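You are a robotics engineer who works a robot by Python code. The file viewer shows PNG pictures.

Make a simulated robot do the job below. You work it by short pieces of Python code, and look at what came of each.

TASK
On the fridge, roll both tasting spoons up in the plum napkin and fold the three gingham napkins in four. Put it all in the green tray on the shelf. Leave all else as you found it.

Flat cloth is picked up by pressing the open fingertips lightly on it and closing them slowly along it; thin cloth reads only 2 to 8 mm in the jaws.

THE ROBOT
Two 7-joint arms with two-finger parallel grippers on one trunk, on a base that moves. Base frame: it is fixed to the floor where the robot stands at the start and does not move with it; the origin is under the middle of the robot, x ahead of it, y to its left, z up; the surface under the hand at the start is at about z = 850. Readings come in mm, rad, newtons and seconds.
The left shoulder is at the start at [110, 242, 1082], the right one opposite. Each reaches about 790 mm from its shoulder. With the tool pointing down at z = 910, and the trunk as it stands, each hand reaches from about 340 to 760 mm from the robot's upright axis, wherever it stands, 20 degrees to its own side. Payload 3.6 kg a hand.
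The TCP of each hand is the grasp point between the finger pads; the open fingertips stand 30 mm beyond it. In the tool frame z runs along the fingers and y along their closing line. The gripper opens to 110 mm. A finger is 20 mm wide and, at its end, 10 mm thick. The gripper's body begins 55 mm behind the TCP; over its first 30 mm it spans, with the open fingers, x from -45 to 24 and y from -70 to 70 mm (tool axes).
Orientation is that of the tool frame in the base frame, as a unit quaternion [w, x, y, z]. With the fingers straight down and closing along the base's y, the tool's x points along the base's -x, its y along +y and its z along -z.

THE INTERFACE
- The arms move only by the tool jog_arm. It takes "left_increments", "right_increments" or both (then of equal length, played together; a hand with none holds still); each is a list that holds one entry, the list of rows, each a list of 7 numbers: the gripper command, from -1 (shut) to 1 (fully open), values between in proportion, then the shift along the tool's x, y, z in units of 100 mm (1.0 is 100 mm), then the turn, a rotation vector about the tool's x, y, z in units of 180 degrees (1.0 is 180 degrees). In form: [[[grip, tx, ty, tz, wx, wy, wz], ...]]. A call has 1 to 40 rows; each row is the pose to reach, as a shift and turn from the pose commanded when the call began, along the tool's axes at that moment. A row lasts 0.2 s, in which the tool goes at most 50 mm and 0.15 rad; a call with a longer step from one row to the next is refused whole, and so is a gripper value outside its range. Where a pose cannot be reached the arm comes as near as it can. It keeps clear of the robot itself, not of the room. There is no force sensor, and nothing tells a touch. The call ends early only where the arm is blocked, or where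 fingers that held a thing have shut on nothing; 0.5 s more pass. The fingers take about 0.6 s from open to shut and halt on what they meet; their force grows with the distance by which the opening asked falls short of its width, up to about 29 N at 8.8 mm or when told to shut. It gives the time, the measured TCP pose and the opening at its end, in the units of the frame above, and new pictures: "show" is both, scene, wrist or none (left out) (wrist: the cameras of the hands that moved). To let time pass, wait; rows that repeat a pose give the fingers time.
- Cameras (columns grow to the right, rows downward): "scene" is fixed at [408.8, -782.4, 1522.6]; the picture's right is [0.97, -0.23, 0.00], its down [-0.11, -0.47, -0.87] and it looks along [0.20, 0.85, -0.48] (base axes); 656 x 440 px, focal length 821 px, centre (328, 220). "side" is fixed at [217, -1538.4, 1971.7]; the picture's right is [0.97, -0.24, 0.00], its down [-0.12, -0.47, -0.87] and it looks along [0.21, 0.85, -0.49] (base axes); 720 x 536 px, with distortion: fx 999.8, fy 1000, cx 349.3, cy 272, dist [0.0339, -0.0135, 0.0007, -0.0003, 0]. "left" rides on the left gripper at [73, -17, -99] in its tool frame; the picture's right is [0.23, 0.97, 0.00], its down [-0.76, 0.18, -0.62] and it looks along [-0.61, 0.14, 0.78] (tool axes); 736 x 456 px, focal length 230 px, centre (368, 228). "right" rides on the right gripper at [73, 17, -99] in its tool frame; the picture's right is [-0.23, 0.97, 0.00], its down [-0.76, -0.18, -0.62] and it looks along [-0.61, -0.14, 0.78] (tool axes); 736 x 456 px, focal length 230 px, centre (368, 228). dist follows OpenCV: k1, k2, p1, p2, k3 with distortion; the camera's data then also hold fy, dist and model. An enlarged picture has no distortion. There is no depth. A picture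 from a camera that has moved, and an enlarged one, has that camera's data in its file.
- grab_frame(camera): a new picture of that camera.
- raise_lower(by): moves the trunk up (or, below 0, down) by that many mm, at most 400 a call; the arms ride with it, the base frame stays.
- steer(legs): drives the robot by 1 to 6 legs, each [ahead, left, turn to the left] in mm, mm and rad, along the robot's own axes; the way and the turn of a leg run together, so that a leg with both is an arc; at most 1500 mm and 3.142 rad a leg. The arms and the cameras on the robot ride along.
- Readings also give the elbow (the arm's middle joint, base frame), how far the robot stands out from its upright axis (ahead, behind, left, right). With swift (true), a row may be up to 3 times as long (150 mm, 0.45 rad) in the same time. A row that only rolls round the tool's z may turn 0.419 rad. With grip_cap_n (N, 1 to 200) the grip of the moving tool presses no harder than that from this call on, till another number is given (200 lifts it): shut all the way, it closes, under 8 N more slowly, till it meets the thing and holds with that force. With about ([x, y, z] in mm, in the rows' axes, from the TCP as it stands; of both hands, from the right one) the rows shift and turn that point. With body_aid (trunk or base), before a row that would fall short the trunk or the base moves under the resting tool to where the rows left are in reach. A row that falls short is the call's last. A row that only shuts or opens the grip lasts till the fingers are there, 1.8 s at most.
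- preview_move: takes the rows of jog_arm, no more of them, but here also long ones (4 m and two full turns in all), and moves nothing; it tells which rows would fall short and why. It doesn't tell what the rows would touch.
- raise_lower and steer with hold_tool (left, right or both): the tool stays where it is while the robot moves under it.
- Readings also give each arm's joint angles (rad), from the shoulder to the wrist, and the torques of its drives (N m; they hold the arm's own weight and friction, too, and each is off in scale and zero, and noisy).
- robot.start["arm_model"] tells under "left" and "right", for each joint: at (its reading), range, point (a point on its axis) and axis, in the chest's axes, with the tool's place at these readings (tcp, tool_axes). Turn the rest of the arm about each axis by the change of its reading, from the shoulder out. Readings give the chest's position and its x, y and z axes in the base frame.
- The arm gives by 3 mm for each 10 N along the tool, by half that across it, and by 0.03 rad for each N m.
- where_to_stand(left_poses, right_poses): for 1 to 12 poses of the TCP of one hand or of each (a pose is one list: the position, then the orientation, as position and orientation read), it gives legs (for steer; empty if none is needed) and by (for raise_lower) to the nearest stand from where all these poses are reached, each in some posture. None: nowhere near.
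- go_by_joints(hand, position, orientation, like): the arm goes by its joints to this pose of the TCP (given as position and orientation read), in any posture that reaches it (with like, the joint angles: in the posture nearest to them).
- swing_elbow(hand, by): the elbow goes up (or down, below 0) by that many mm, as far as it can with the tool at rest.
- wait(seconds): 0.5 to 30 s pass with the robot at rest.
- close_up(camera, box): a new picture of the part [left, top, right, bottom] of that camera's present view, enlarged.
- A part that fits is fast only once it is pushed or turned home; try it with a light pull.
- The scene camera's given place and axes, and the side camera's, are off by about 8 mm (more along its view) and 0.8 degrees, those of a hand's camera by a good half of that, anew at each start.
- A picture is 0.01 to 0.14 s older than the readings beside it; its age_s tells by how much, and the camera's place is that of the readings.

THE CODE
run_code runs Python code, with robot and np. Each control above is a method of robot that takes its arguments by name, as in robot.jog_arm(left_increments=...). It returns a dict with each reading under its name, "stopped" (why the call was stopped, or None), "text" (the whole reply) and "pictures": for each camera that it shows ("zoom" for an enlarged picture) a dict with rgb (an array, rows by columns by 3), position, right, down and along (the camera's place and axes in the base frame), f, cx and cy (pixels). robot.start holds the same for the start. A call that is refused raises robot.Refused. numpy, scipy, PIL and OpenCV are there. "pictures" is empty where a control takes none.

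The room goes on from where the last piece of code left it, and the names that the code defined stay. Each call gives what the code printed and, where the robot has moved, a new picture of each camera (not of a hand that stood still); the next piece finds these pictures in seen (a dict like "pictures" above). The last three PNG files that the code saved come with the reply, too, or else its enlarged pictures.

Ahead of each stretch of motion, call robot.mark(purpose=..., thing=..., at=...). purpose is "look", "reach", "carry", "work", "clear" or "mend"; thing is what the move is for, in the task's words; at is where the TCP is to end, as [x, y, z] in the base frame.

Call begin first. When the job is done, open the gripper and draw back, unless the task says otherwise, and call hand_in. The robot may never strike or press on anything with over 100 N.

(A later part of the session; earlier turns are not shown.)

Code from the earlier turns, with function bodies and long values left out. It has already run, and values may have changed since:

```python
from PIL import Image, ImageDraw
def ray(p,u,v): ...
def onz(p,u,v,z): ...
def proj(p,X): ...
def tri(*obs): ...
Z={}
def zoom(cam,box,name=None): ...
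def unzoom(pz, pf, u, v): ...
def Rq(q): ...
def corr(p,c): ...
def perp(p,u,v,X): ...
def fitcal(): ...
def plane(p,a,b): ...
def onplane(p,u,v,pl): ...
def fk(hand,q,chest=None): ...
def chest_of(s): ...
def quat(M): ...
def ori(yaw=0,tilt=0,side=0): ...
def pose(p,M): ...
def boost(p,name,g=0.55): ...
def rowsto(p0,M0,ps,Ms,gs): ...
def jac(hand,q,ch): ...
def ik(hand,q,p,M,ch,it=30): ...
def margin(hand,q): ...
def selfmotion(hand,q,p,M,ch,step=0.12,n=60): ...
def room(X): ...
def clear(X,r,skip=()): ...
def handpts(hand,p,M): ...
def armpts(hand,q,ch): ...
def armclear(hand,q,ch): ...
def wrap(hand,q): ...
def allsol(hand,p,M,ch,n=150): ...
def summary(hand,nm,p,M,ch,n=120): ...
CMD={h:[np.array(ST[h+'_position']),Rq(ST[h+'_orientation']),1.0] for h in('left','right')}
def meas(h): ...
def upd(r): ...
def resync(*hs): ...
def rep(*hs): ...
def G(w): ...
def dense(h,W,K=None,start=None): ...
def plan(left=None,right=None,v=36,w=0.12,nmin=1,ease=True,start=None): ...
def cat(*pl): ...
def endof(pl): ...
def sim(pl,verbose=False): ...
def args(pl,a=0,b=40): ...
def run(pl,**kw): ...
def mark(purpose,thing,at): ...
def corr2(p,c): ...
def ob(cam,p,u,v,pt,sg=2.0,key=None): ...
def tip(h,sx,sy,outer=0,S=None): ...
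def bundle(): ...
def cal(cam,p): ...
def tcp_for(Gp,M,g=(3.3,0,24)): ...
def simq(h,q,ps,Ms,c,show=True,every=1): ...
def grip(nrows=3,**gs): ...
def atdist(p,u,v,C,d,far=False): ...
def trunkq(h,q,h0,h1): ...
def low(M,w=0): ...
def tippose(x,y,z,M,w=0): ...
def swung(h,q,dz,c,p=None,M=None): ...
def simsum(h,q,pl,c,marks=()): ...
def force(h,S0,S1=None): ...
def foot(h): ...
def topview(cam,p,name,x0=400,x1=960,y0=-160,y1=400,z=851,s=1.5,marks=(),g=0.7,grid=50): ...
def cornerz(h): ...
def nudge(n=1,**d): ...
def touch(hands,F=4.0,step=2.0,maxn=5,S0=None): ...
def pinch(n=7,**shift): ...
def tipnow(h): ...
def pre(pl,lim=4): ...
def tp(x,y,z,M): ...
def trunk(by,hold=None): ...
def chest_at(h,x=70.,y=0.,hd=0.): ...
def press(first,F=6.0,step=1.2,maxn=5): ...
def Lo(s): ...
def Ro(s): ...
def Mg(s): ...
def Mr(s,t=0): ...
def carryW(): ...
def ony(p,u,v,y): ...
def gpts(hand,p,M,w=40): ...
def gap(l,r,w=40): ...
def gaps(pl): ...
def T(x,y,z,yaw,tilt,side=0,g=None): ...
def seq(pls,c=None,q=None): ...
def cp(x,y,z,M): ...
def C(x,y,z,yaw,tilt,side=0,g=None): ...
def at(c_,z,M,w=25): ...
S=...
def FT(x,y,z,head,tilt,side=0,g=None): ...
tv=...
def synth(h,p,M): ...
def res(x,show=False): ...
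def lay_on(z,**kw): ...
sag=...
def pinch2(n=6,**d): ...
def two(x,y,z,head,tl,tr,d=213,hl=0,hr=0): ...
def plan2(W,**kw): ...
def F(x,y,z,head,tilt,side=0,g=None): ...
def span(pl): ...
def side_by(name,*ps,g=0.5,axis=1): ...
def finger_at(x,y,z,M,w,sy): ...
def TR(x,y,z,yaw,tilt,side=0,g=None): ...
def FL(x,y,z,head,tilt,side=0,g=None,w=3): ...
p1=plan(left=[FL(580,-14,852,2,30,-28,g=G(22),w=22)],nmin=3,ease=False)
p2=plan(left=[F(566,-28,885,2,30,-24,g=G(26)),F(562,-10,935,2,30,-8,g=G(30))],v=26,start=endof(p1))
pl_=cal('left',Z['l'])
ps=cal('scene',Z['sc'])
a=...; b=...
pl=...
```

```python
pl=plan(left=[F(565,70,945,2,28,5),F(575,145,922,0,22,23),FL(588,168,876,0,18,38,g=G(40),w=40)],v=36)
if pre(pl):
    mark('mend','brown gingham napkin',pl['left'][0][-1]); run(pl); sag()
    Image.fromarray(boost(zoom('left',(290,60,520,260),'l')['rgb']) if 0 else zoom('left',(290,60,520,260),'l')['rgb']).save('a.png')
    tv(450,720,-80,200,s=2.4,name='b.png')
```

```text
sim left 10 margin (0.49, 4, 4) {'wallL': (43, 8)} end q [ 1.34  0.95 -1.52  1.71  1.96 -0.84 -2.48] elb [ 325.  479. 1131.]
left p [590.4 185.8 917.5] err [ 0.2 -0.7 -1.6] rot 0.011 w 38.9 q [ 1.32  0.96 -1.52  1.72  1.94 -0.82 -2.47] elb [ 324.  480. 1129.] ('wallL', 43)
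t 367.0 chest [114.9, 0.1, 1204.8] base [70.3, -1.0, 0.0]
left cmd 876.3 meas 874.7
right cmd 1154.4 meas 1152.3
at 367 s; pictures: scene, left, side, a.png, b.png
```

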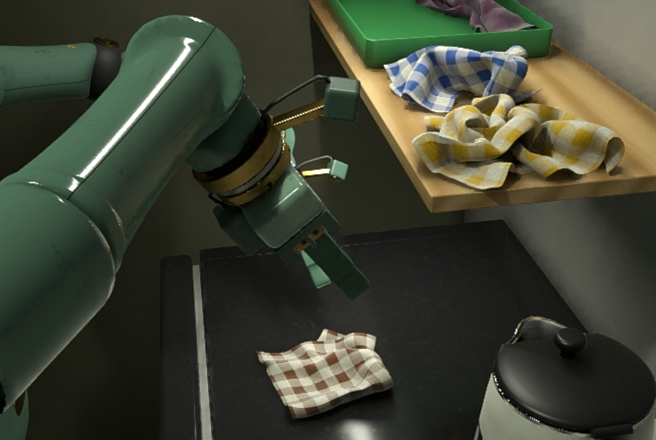

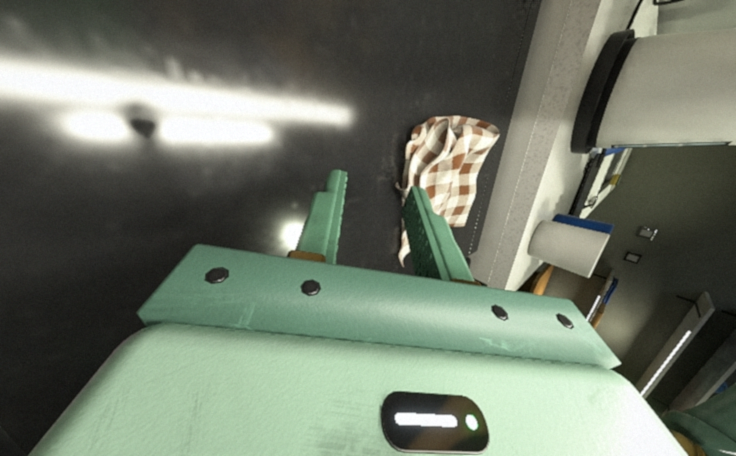

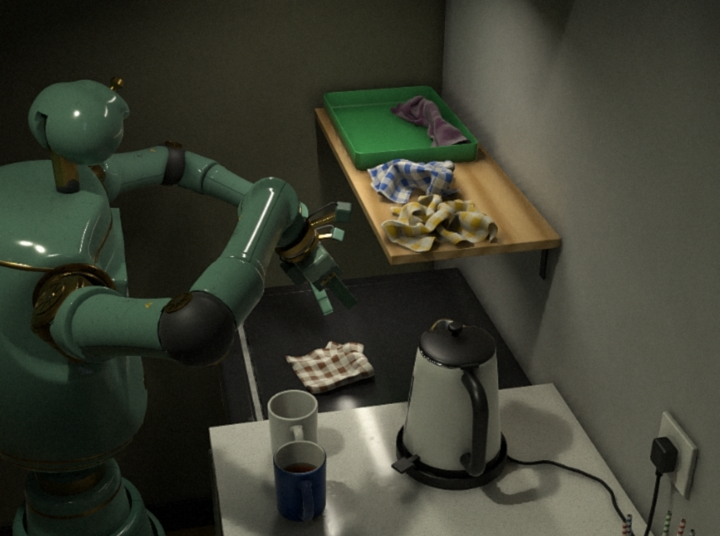

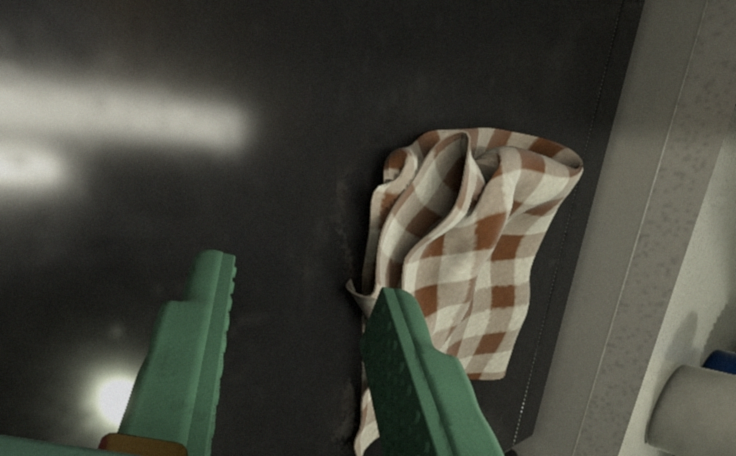

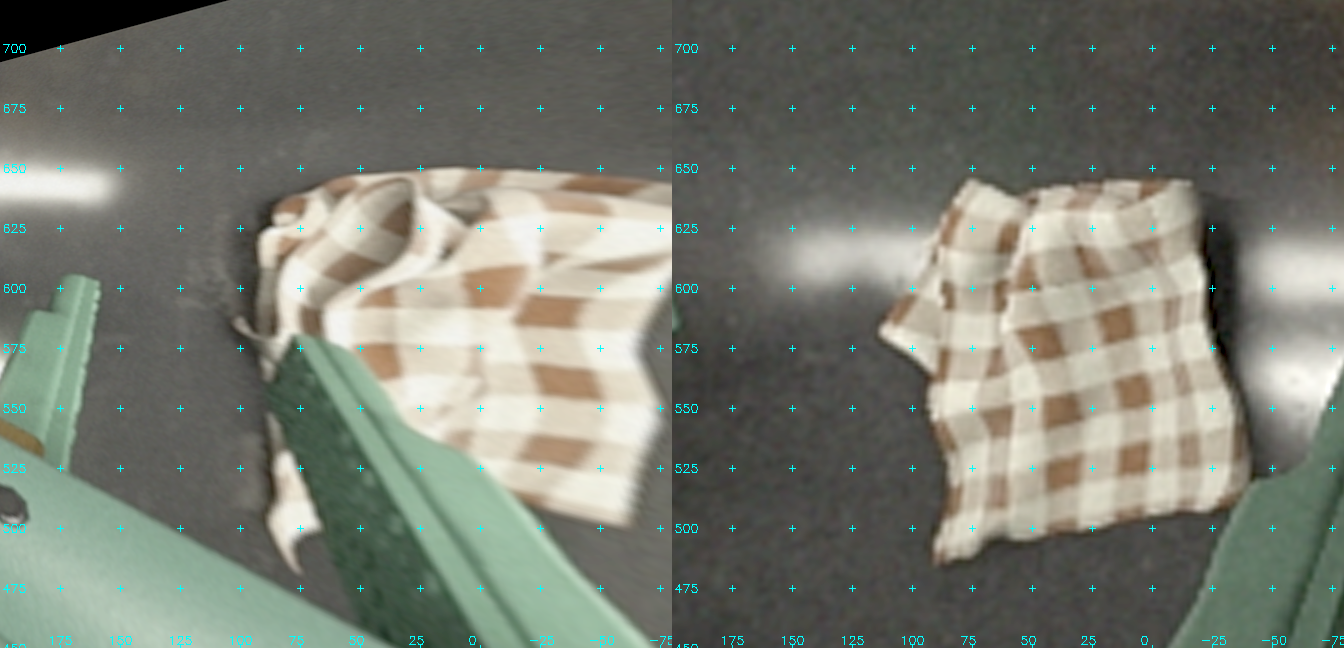

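```python
a=zoom('left',(380,108,470,210),'l3'); b=zoom('left',(380,165,440,275),'l4')
def rot(p,g=0.55): return np.rot90((255*(p['rgb']/255.)**g).astype(np.uint8))
im=np.hstack([rot(a),rot(b)]); Image.fromarray(im).resize((im.shape[1]*3//2,im.shape[0]*3//2),Image.LANCZOS).save('a.png')
Image.fromarray((255*(zoom('scene',(290,315,400,385),'sc')['rgb']/255.)**0.6).astype(np.uint8)).save('b.png')
```

```text
at 367 s; pictures: a.png, b.png
```

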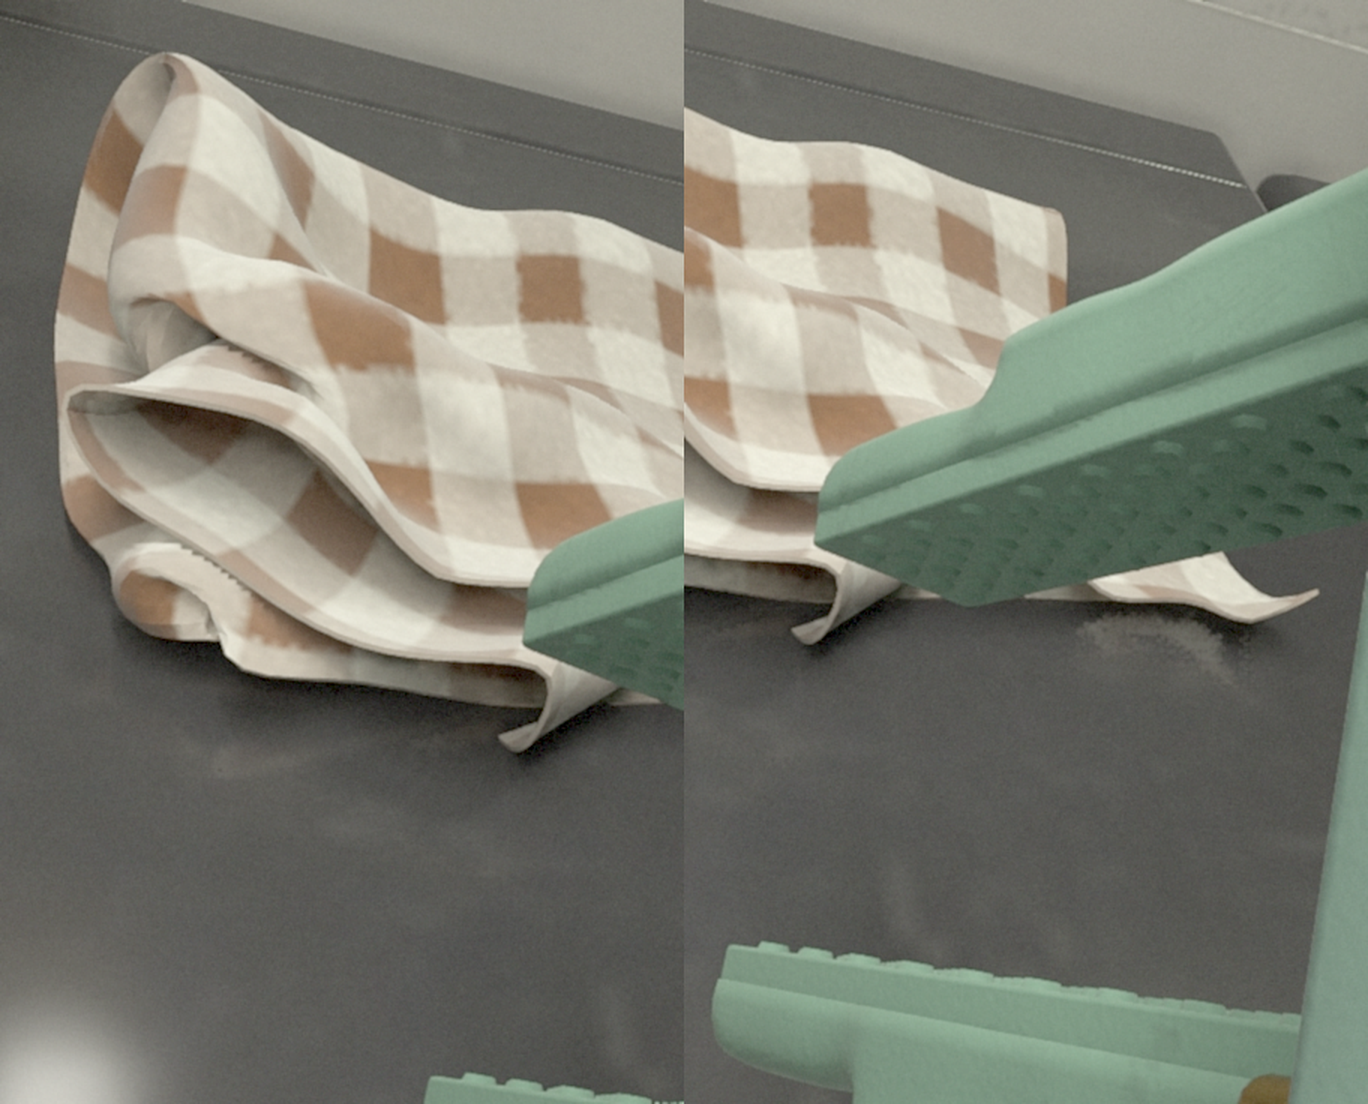

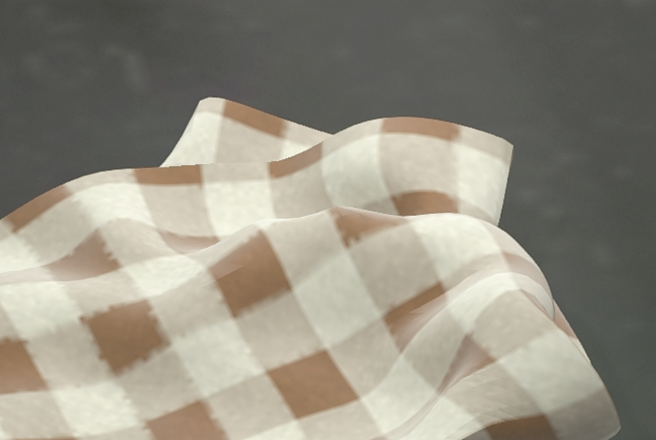

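```python
p3=cal('left',Z['l3']); ps=cal('scene',Z['sc'])
un=lambda x,y:(735-y/1.5,x/1.5)
for n,a,b in[('crease',un(530,660),(203,98)),('crease2',un(545,680),(203,98)),('brown9 near',un(505,657),(222,100)),('brown9 far',un(410,652),(287,121)),('E',un(70,402),(513,146)),('topedge',un(440,578),(270,162)),('topedge2',un(520,584),(200,166))]:
    X,e=tri((p3,*a),(ps,*b)); print(n,X.round(1),e)
for n,a in[('contact',un(518,751)),('tip',un(499,737)),('flapside',un(610,690)),('Aedge',un(450,698)),('Aedge2',un(250,675)),('Aedge3',un(660,705))]:
    print(n,[onz(p3,*a,z).round(1) for z in(848,852,856)])
print(p3['position'])
```

```text
crease [586.3 102.6 867.7] [0.6, 0.6]
crease2 [585.5 104.7 866.4] [0.7, 0.7]
brown9 near [589.9 101.8 867.1] [0.1, 0.1]
brown9 far [602.5  97.  862.6] [1.0, 1.0]
E [645.6  63.9 872. ] [1.0, 1.0]
topedge [596.2  81.6 863.7] [0.0, 0.0]
topedge2 [582.8  82.1 864.5] [2.1, 2.1]
contact [array([584.1,  99.4, 848. ]), array([585.5, 103.7, 852. ]), array([586.8, 108.1, 856. ])]
tip [array([586.6,  96.7, 848. ]), array([587.9, 101.1, 852. ]), array([589.2, 105.5, 856. ])]
flapside [array([567.6,  83.8, 848. ]), array([569.4,  88.5, 852. ]), array([571.2,  93.3, 856. ])]
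Aedge [array([593. ,  89.1, 848. ]), array([594.1,  93.7, 852. ]), array([595.2,  98.3, 856. ])]
Aedge2 [array([620.8,  88.1, 848. ]), array([621.2,  92.7, 852. ]), array([621.6,  97.3, 856. ])]
Aedge3 [array([559.9,  86.2, 848. ]), array([561.9,  90.9, 852. ]), array([563.8,  95.6, 856. ])]
[ 635.436  264.328 1000.238]
at 367 s; pictures: none, as the robot has not moved
```

```python
ML=ori(0-180,-10,45)
print(ML.round(2))
def padtip(x,y,z,M,w,sy,g=None):
    """pose with the middle of the inner tip edge of finger sy at x,y,z"""
    return (np.array([x,y,z],float)-M@[0,sy*w/2,30],M,G(w) if g is None else g)
print(ML@[0,1,0])
sy=1 if (ML@[0,1,0])[1]>0 else -1
e=padtip(604,118,858.5,ML,40,sy); print(e[0][2]+low(ML,40))
pl=plan(left=[FL(592,162,874,0,16,40,g=G(40),w=40),FL(597,150,868,0,13,43,g=G(40),w=40),padtip(602,130,862,ML,40,sy),e],
        right=[F(565,-150,1060,12,36),F(590,-70,960,16,36,g=G(20)),F(608,-10,895,20,34,g=G(16)),F(612,2,872,20,34,g=G(16))],v=36)
p2=plan(left=[e],right=[F(613,4,853,20,34)],v=10,start=endof(pl)); pl=cat(pl,p2)
print(gaps(pl)); pre(pl)
```

```text
[[ 0.98 -0.12  0.12]
 [ 0.   -0.71 -0.71]
 [ 0.17  0.7  -0.7 ]]
[-0.123 -0.707  0.696]
849.7998758201305
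43.7
sim left 16 margin (0.4, 7, 7) {'fridge': (32, 15), 'wallL': (44, 0)} end q [ 1.27  0.76 -1.49  1.52  2.15 -0.87 -2.55] elb [ 358.  436. 1101.]
sim right 16 margin (0.21, 5, 15) {'shelf': (35, 6)} end q [ 1.6   0.24 -1.97  1.63 -2.66  1.13  1.1 ] elb [ 441. -291. 1160.]
at 367 s; pictures: scene, side
```

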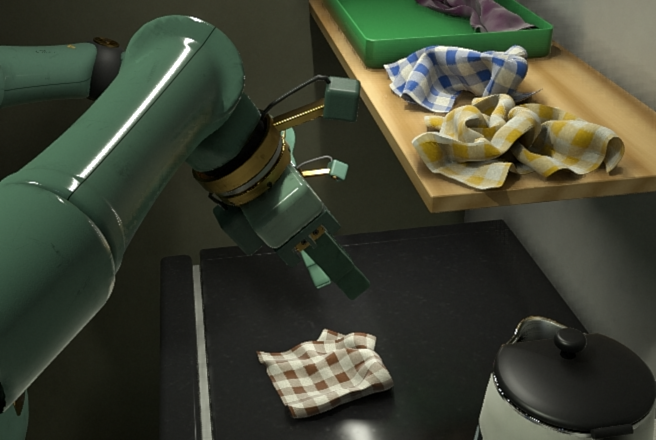

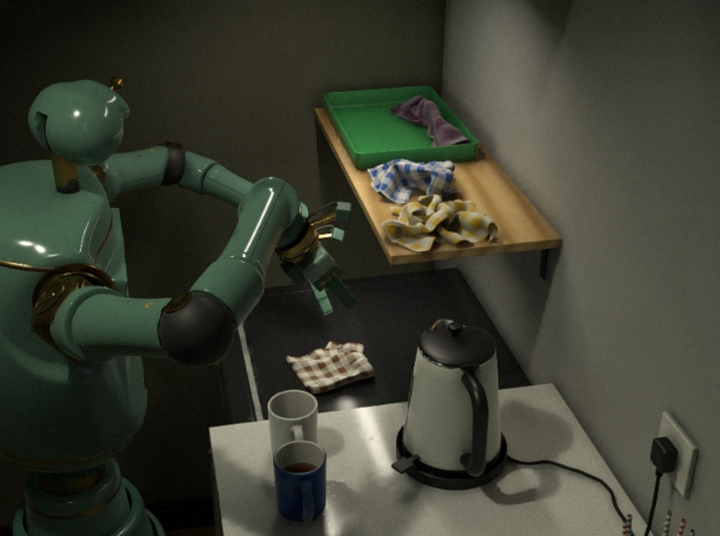

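```python
e=padtip(604,114,857.5,ML,40,sy)
pl=plan(left=[FL(592,162,874,0,16,40,g=G(40),w=40),FL(597,150,868,0,13,43,g=G(40),w=40),padtip(602,128,862,ML,40,sy),e],
        right=[F(565,-150,1060,12,36),F(590,-70,960,16,36,g=G(20)),F(608,-10,895,20,34,g=G(16)),F(612,2,872,20,34,g=G(16))],v=36)
p2=plan(left=[e],right=[F(613,4,853,20,34)],v=10,start=endof(pl)); pl=cat(pl,p2)
if pre(pl):
    mark('mend','brown gingham napkin',pl['left'][0][-1]); run(pl); sag()
    a=zoom('left',(320,110,450,260),'l3'); Image.fromarray(rot(a)).save('a.png')
    tv(500,680,-40,160,s=3.4,name='b.png')
```

```text
sim left 16 margin (0.4, 7, 7) {'fridge': (31, 15), 'wallL': (44, 0)} end q [ 1.27  0.75 -1.5   1.52  2.14 -0.87 -2.55] elb [ 360.  434. 1101.]
sim right 16 margin (0.21, 5, 15) {'shelf': (35, 6)} end q [ 1.6   0.24 -1.97  1.63 -2.66  1.13  1.1 ] elb [ 441. -291. 1160.]
left p [598.  120.2 890.5] err [ 0.1 -0.9 -1.8] rot 0.01 w 38.9 q [ 1.28  0.75 -1.51  1.53  2.12 -0.84 -2.54] elb [ 360.  434. 1102.] ('fridge', 30)
right p [606.    0.4 881.8] err [ 1.  -0.7 -1.7] rot 0.006 w 14.9 q [ 1.59  0.25 -1.96  1.63 -2.66  1.13  1.09] elb [ 440. -292. 1158.] ('mugW', 56)
t 370.5 chest [114.7, 0.3, 1205.1] base [70.2, -1.0, 0.0]
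left cmd 849.2 meas 847.3
right cmd 853.0 meas 851.3
at 371 s; pictures: scene, right, left, side, a.png, b.png
```

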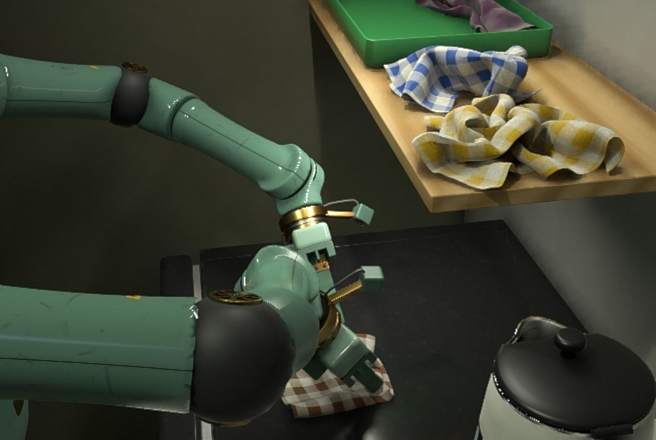

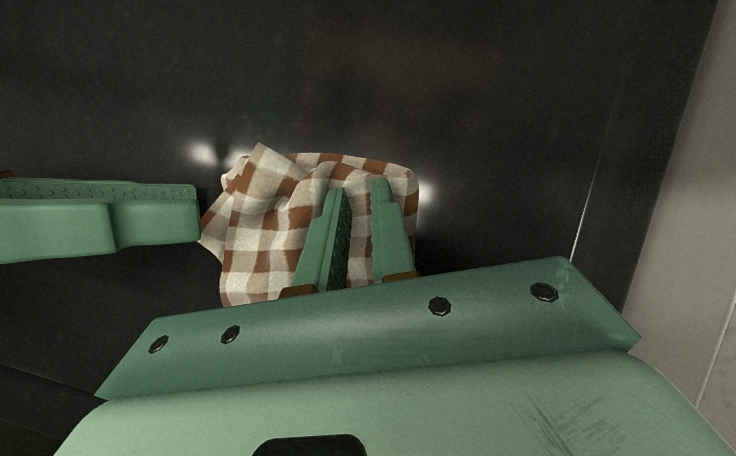

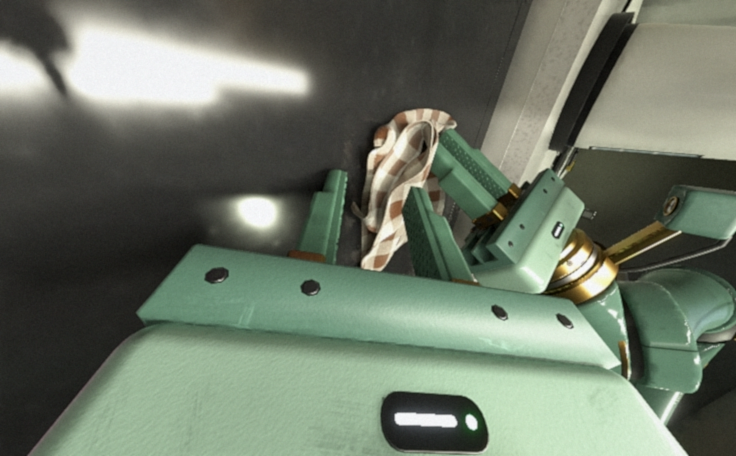

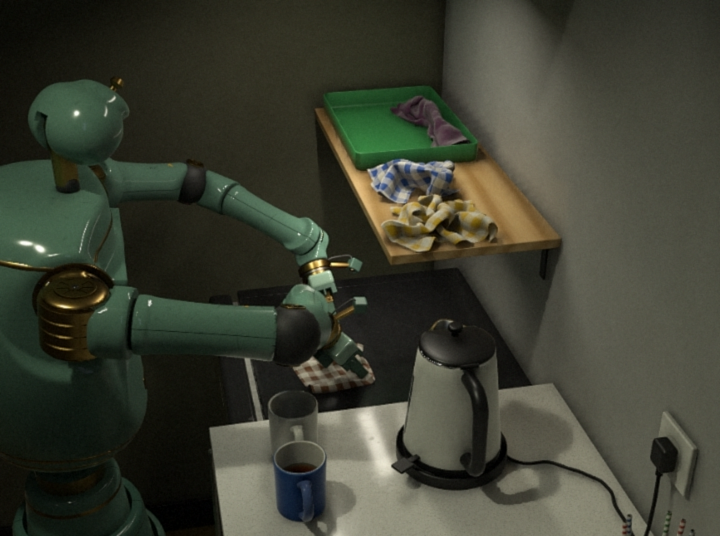

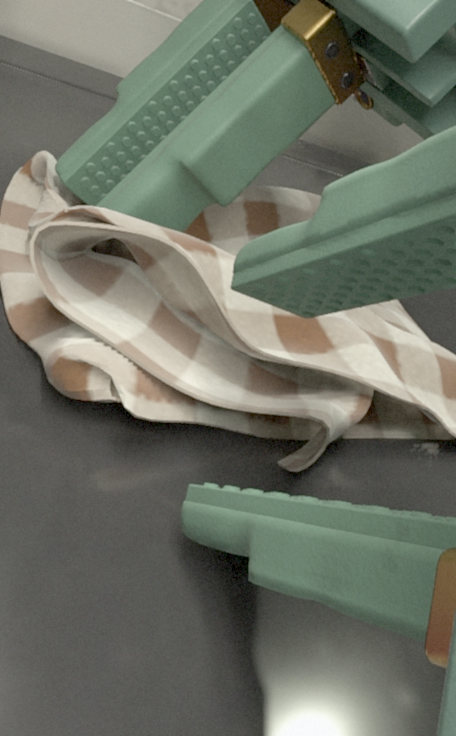

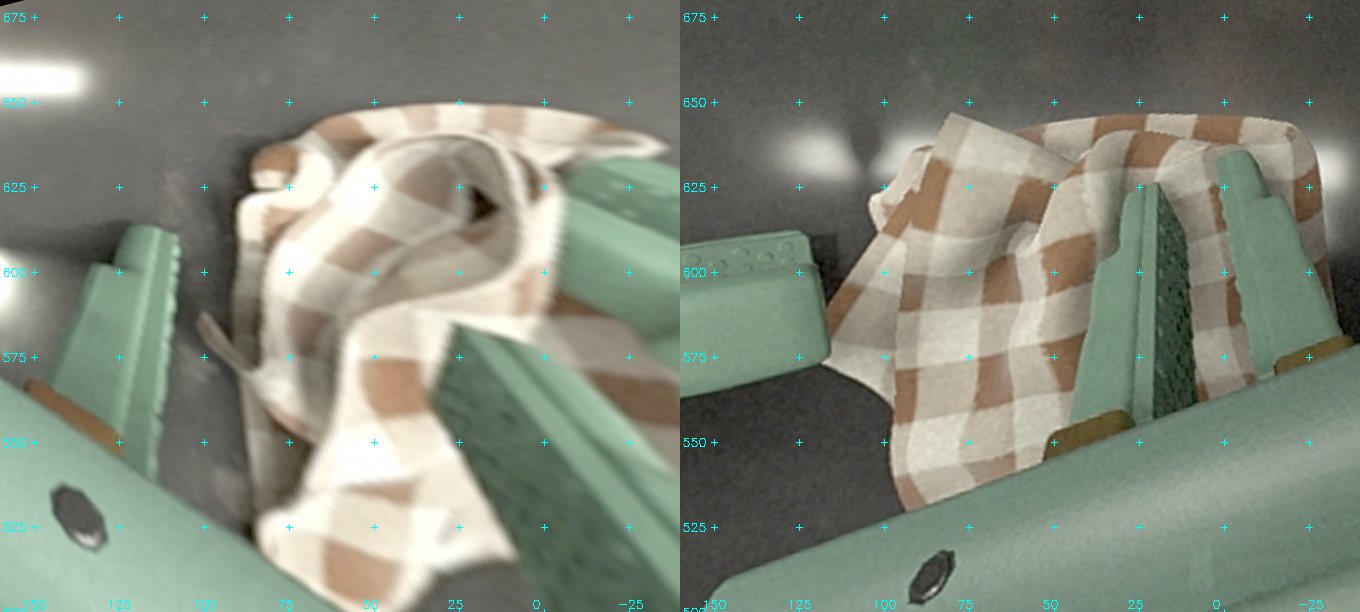

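```python
e1=padtip(604,96,857,ML,40,sy); e2=padtip(574,97,857,ML,40,sy); rr=F(613,4,850.5,20,34)
p1=plan(left=[e1],right=[rr],v=8)
p2=plan(left=[padtip(596,96,857,ML,40,sy),e2],right=[rr,rr],v=7,start=endof(p1))
pl=cat(p1,p2); print(gaps(pl))
if pre(pl):
    run(pl); sag()
    a=zoom('left',(320,110,450,260),'l3'); Image.fromarray(rot(a)).save('a.png')
    tv(500,680,-40,160,s=3.4,name='b.png')
```

```text
24.1
sim left 10 margin (0.46, 7, 0) {'fridge': (30, 1)} end q [ 1.28  0.78 -1.56  1.66  2.01 -0.77 -2.43] elb [ 355.  441. 1105.]
sim right 10 margin (0.2, 5, 9) {} end q [ 1.59  0.25 -1.96  1.62 -2.66  1.13  1.1 ] elb [ 440. -291. 1157.]
left p [567.6 103.3 889.7] err [-0.3 -0.8 -2.1] rot 0.01 w 38.9 q [ 1.29  0.78 -1.57  1.67  1.99 -0.74 -2.42] elb [ 355.  442. 1105.] ('fridge', 28)
right p [605.9   0.5 881.4] err [ 0.9 -0.6  0.4] rot 0.006 w 14.9 q [ 1.59  0.25 -1.96  1.63 -2.66  1.13  1.09] elb [ 440. -292. 1157.] ('mugW', 56)
t 373.0 chest [114.4, 0.1, 1204.7] base [70.3, -1.0, 0.0]
left cmd 848.7 meas 846.5
right cmd 850.5 meas 850.9
at 373 s; pictures: scene, left, side, a.png, b.png
```

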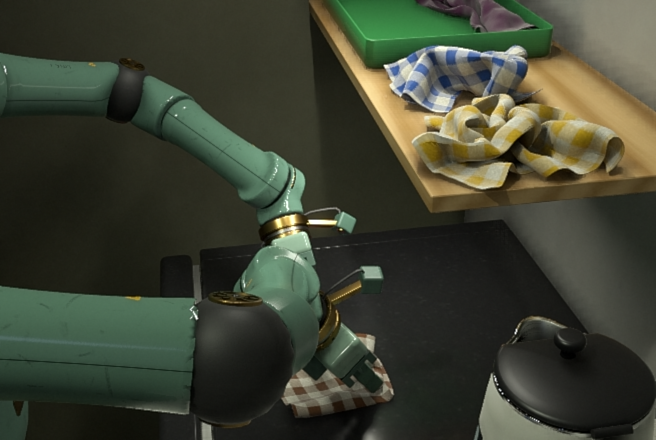

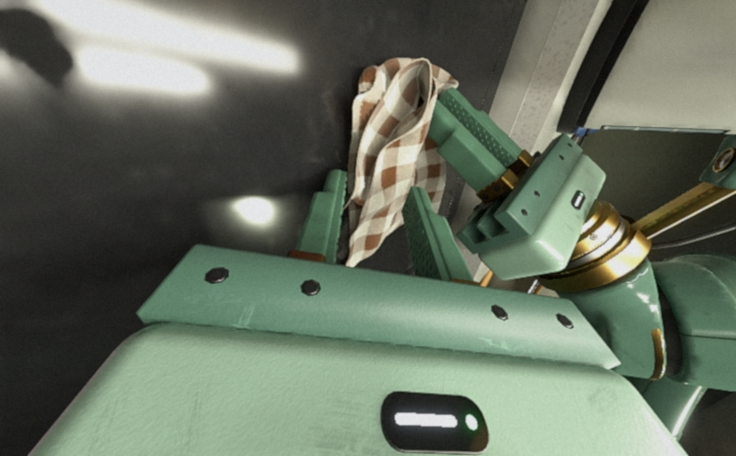

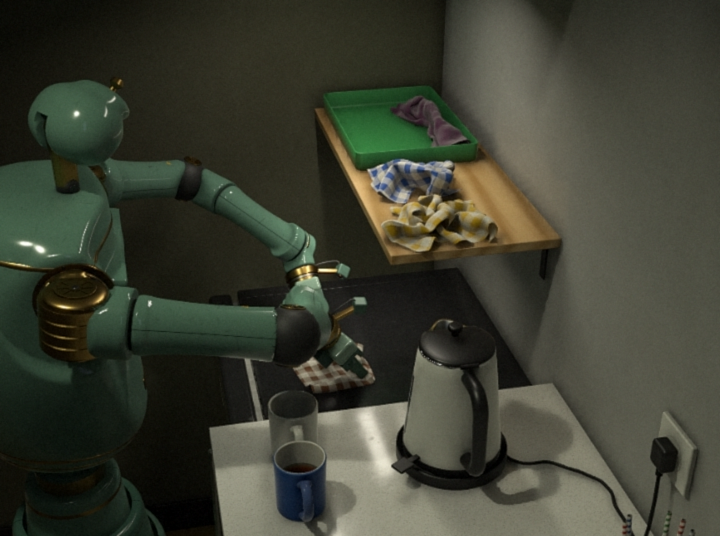

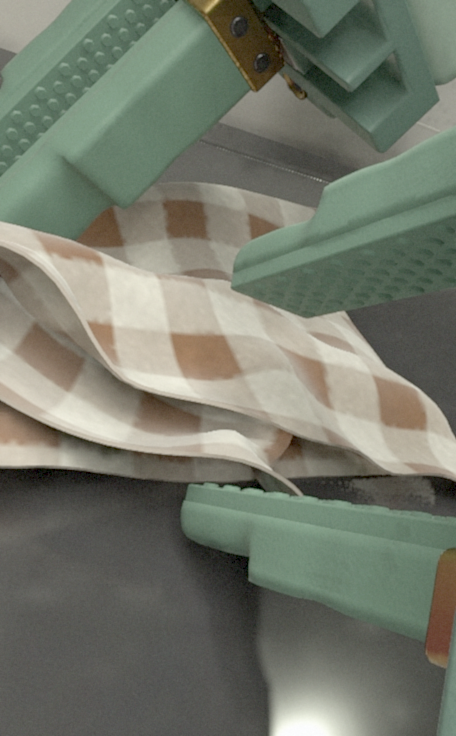

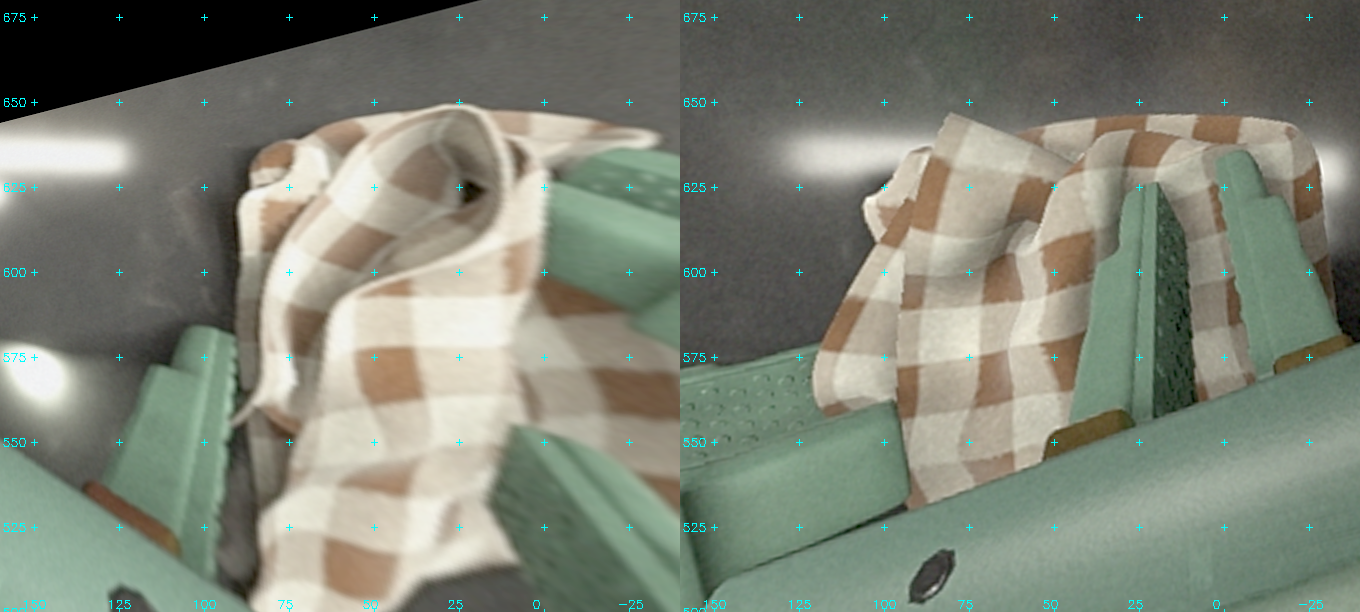

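```python
ws=[40,32,24,16,8,0,0]
W=[padtip(574-2*min(i,3)/3,97+5*min(i,2)/2,857.5,ML,max(w,2),sy,g=G(w)) for i,w in enumerate(ws)][1:]
pl={'left':(np.array([w[0] for w in W]),np.array([w[1] for w in W]),np.array([w[2] for w in W]))}
print([round(w[0][2]+(ML@[0,-70,-55])[2]+min((ML@[-45,0,0])[2],0),1) for w in W])
if pre(pl):
    run(pl); sag()
    a=zoom('left',(320,110,450,260),'l3'); Image.fromarray(rot(a)).save('a.png')
    tv(500,680,-40,160,s=3.4,name='b.png')
```

```text
[np.float64(871.3), np.float64(868.5), np.float64(865.7), np.float64(862.9), np.float64(860.8), np.float64(860.8)]
sim left 6 margin (0.48, 7, 5) {'fridge': (17, 4)} end q [ 1.25  0.81 -1.55  1.63  2.07 -0.78 -2.53] elb [ 346.  448. 1100.]
left p [568.6 122.2 877.7] err [ 0.4 -0.3 -1.4] rot 0.008 w 1.7 q [ 1.24  0.81 -1.54  1.64  2.05 -0.77 -2.52] elb [ 346.  448. 1098.] ('fridge', 17)
t 375.0 chest [114.5, 0.1, 1204.7] base [70.3, -1.0, 0.0]
left cmd 848.9 meas 847.5
right cmd 850.5 meas 851.0
at 375 s; pictures: scene, left, side, a.png, b.png
```

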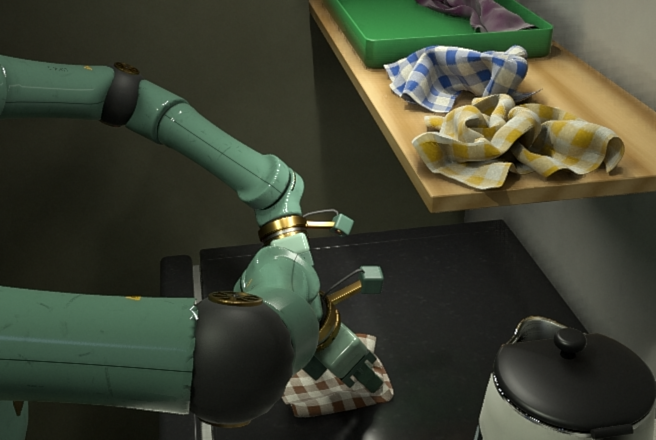

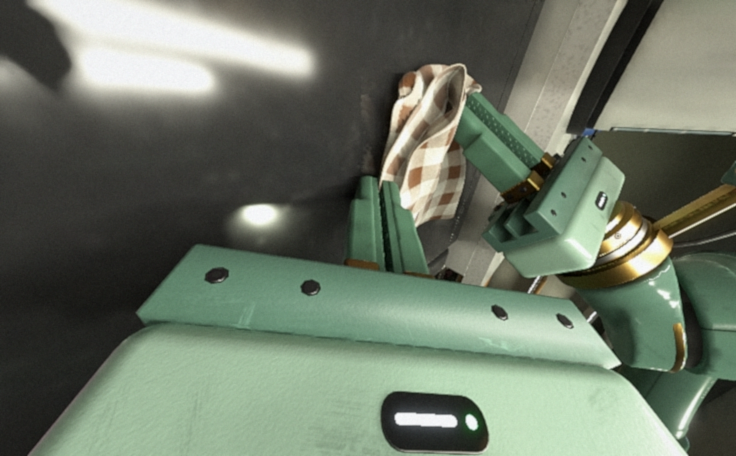

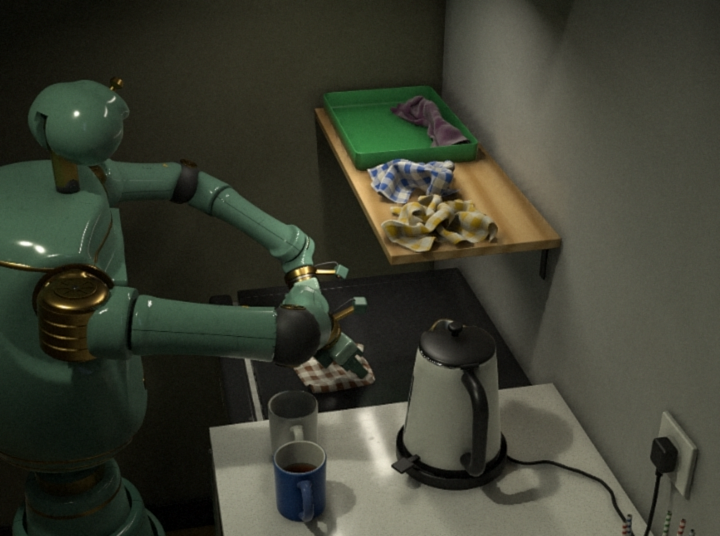

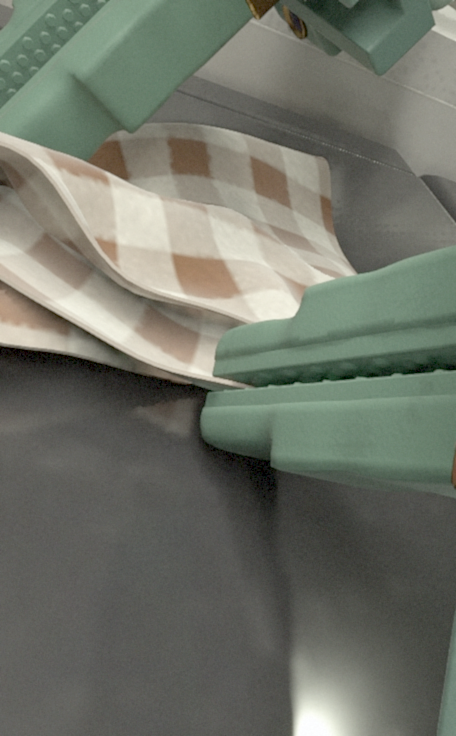

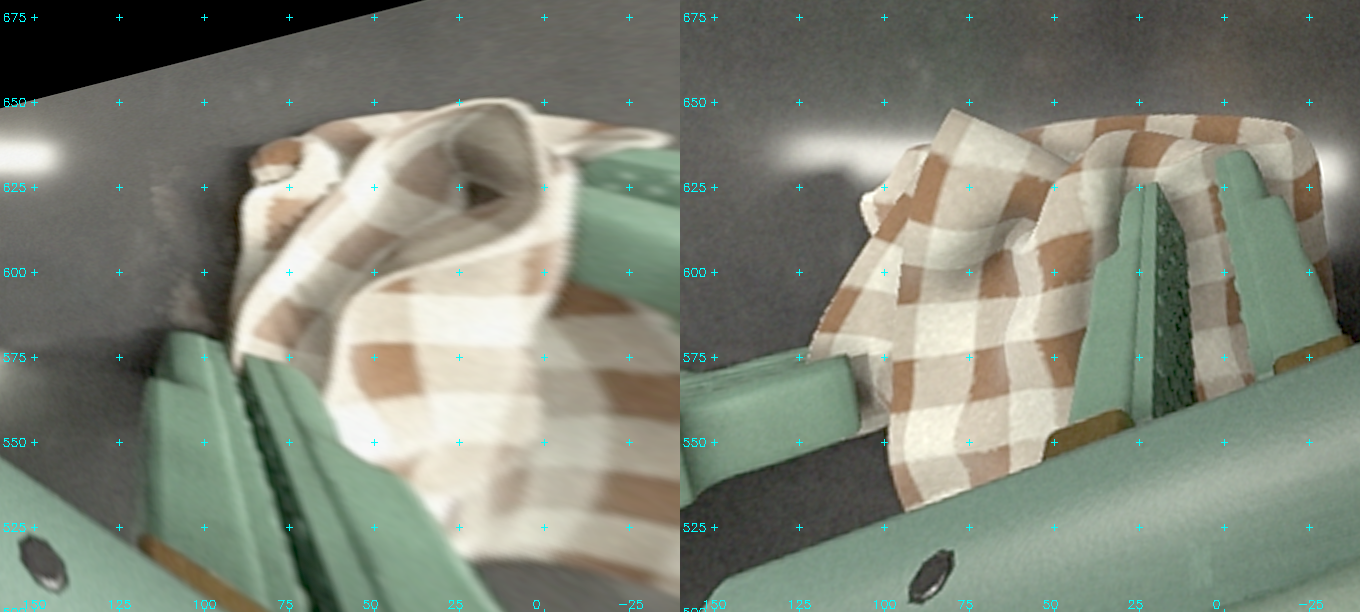

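```python
pl=plan(left=[padtip(556,102,859,ML,2,sy),padtip(538,100,858.5,ML,2,sy)],v=9)
if pre(pl):
    run(pl); sag()
    a=zoom('left',(300,20,500,260),'l3'); Image.fromarray(rot(a)).save('a.png')
    tv(480,680,-40,160,s=3.4,name='b.png')
```

```text
sim left 6 margin (0.49, 7, 0) {'fridge': (18, 0)} end q [ 1.24  0.88 -1.58  1.78  1.94 -0.71 -2.42] elb [ 332.  463. 1104.]
left p [535.4 119.3 878.3] err [ 1.2 -1.2 -1.8] rot 0.009 w 1.7 q [ 1.23  0.88 -1.57  1.78  1.92 -0.7  -2.41] elb [ 332.  463. 1101.] ('fridge', 16)
t 376.6 chest [114.6, -0.0, 1204.7] base [70.3, -1.0, 0.0]
left cmd 849.9 meas 848.1
right cmd 850.5 meas 851.0
at 377 s; pictures: scene, left, side, a.png, b.png
```

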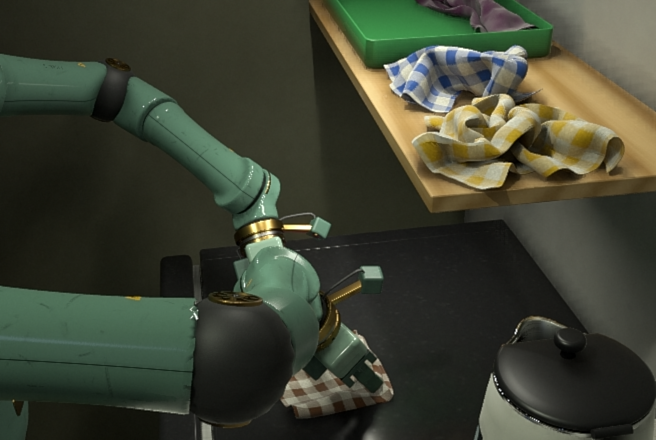

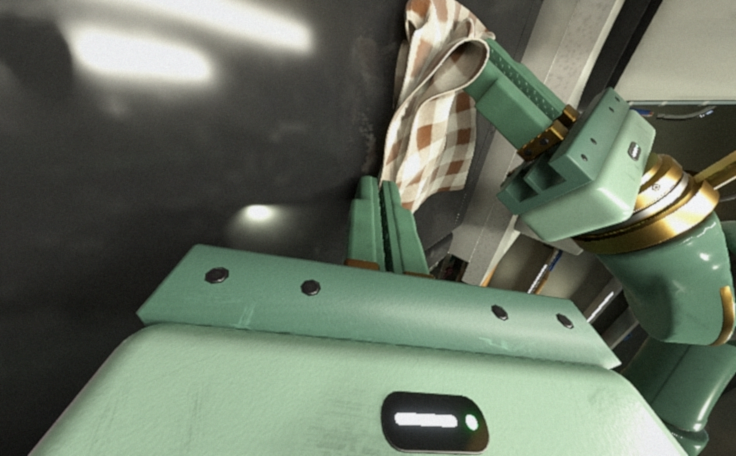

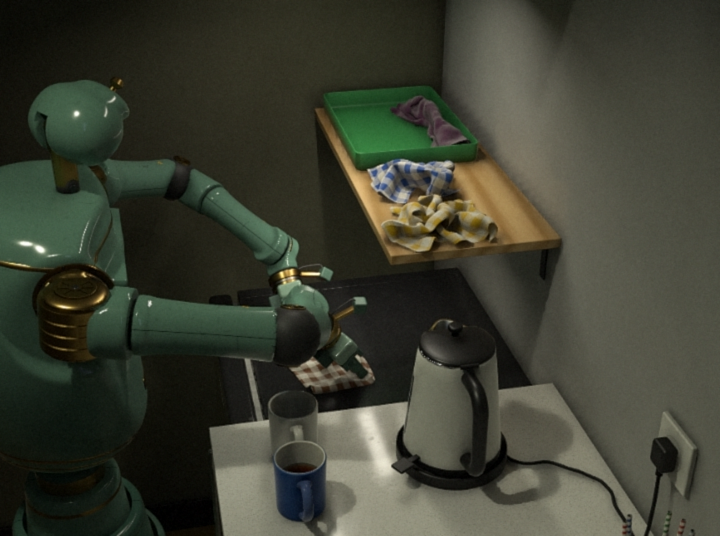

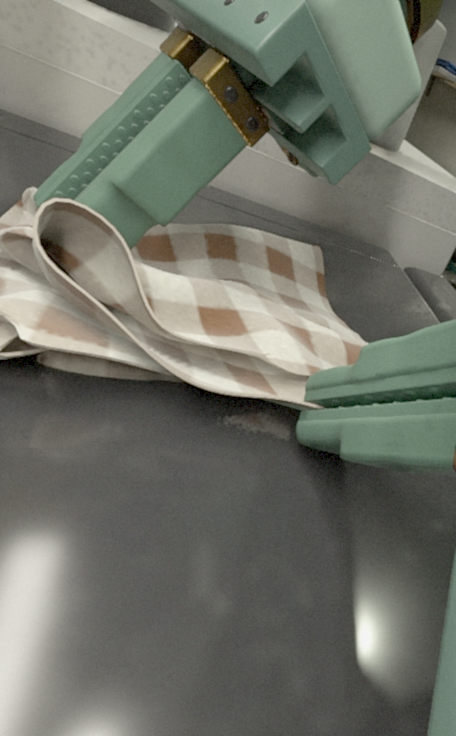

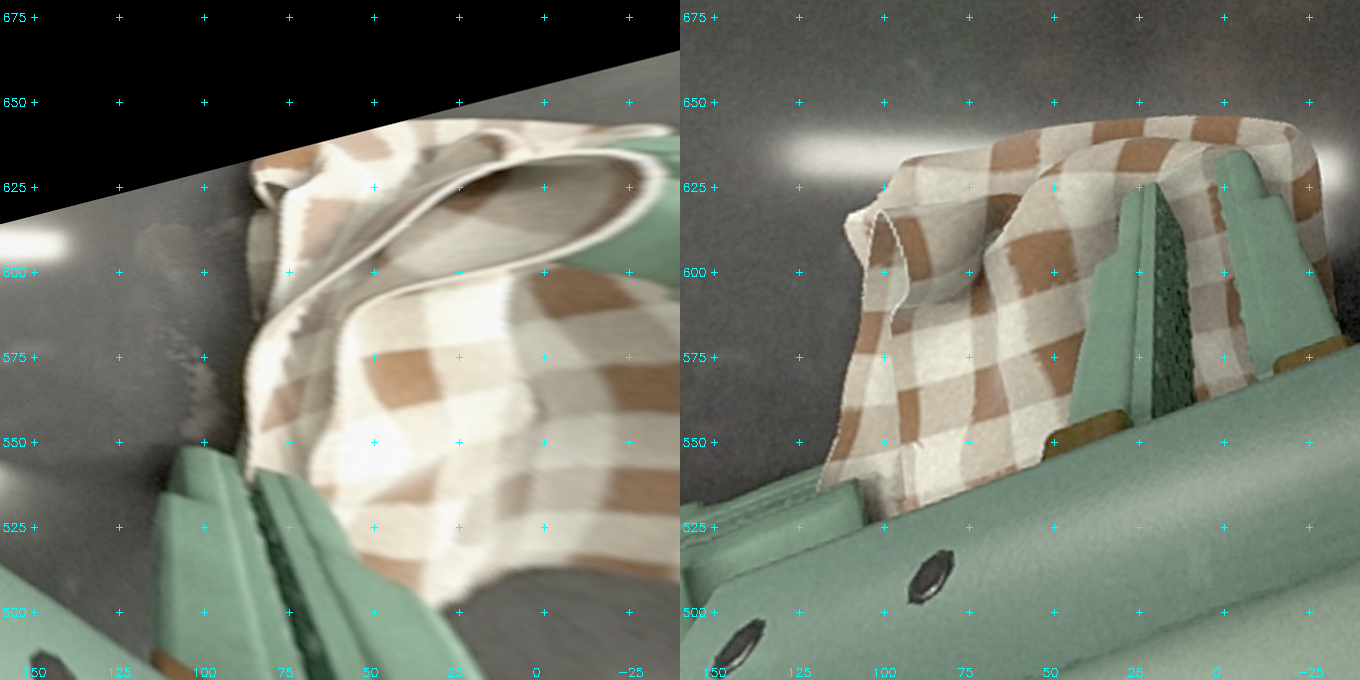

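```python
pl_=cal('left',S['left']); pr=cal('right',S['right'])
def tvpt(p,x,y,z=851): return (p,*proj(p,np.array([[x,y,z]],float))[0])
for n,a,b in[('looptop',(628,-33),(617,100)),('dip',(592,52),(585,98)),('pleat',(641,15),(632,45))]:
    print(n,tri(tvpt(pl_,*a),tvpt(pr,*b)))
for hd,tl,sd in((20,34,0),(20,25,-15),(35,30,0),(35,25,-10),(10,22,-20),(45,30,0),(60,30,0)):
    e=FL(622,64,853,hd,tl,sd,w=16); m=FL(600,62,905,hd,tl,sd,w=16)
    pl=plan(right=[F(608,10,885,(20+hd)/2,(34+tl)/2,sd/2),m,e],v=25)
    print(hd,tl,sd,min(gap(CMD['left'],(p,M),20) for p,M in zip(*pl['right'][:2])),end=' '); seq([pl])
```

```text
looptop (array([615.362,  68.35 , 890.609]), [2.0, 2.0])
dip (array([590.88 ,  83.071, 870.153]), [1.5, 1.5])
pleat (array([632.733,  40.392, 863.251]), [1.9, 1.9])
20 34 0 4.6 part 0 gap 
   right 8 bad 0 margin (np.float64(0.22), 5, 0) {} end q [ 1.57  0.06 -1.93  1.43 -2.6   1.14  1.06] elb [ 443. -233. 1151.]
20 25 -15 22.9 part 0 gap 
   right 8 bad 0 margin (np.float64(0.3), 5, 0) {} end q [ 1.53  0.16 -1.82  1.33 -2.11  0.92  0.66] elb [ 441. -263. 1143.]
35 30 0 6.5 part 0 gap 
   right 8 bad 0 margin (np.float64(0.26), 5, 0) {} end q [ 1.59  0.1  -1.93  1.39 -2.33  0.97  0.7 ] elb [ 444. -245. 1158.]
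35 25 -10 25.0 part 0 gap 
   right 8 bad 0 margin (np.float64(0.3), 5, 0) {} end q [ 1.57  0.13 -1.86  1.27 -1.95  0.91  0.34] elb [ 443. -253. 1152.]
10 22 -20 23.0 part 0 gap 
   right 8 bad 0 margin (np.float64(0.3), 5, 0) {} end q [ 1.5   0.18 -1.77  1.33 -2.13  0.94  0.78] elb [ 439. -268. 1135.]
45 30 0 11.3 part 0 gap 
   right 8 bad 0 margin (np.float64(0.26), 5, 0) {} end q [ 1.6   0.12 -1.94  1.37 -2.18  0.86  0.47] elb [ 444. -253. 1160.]
60 30 0 23.5 part 0 gap 
   right 10 bad 0 margin (np.float64(0.25), 5, 0) {} end q [ 1.61  0.14 -1.95  1.3  -1.87  0.76  0.01] elb [ 444. -258. 1161.]
at 377 s; pictures: none, as the robot has not moved
```

```python
pl=plan(right=[F(610,8,880,22,31,-3,g=G(10)),FL(596,42,910,27,26,-11,g=G(4)),FL(598,68,896,30,24,-14,g=G(3)),FL(612,70,874,30,24,-14),FL(618,70,852,30,24,-14)],v=20)
print(min(gap(CMD['left'],(p,M),10) for p,M in zip(*pl['right'][:2])))
if pre(pl):
    mark('mend','brown gingham napkin',pl['right'][0][-1]); run(pl); sag()
    a=zoom('left',(300,0,500,260),'l3'); Image.fromarray(rot(a)).save('a.png')
    tv(480,680,-40,160,s=3.4,name='b.png')
```

```text
22.0
sim right 10 margin (0.25, 5, 0) {} end q [ 1.53  0.13 -1.81  1.26 -1.95  0.92  0.37] elb [ 441. -255. 1142.]
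right p [619.6  62.5 883.9] err [ 0.3  0.1 -1.3] rot 0.003 w 2.3 q [ 1.53  0.13 -1.82  1.26 -1.96  0.92  0.38] elb [ 442. -255. 1142.] ('fridge', 55)
t 379.0 chest [114.8, 0.1, 1204.3] base [70.2, -1.0, 0.0]
left cmd 849.9 meas 848.0
right cmd 852.1 meas 850.8
at 379 s; pictures: scene, right, side, a.png, b.png
```

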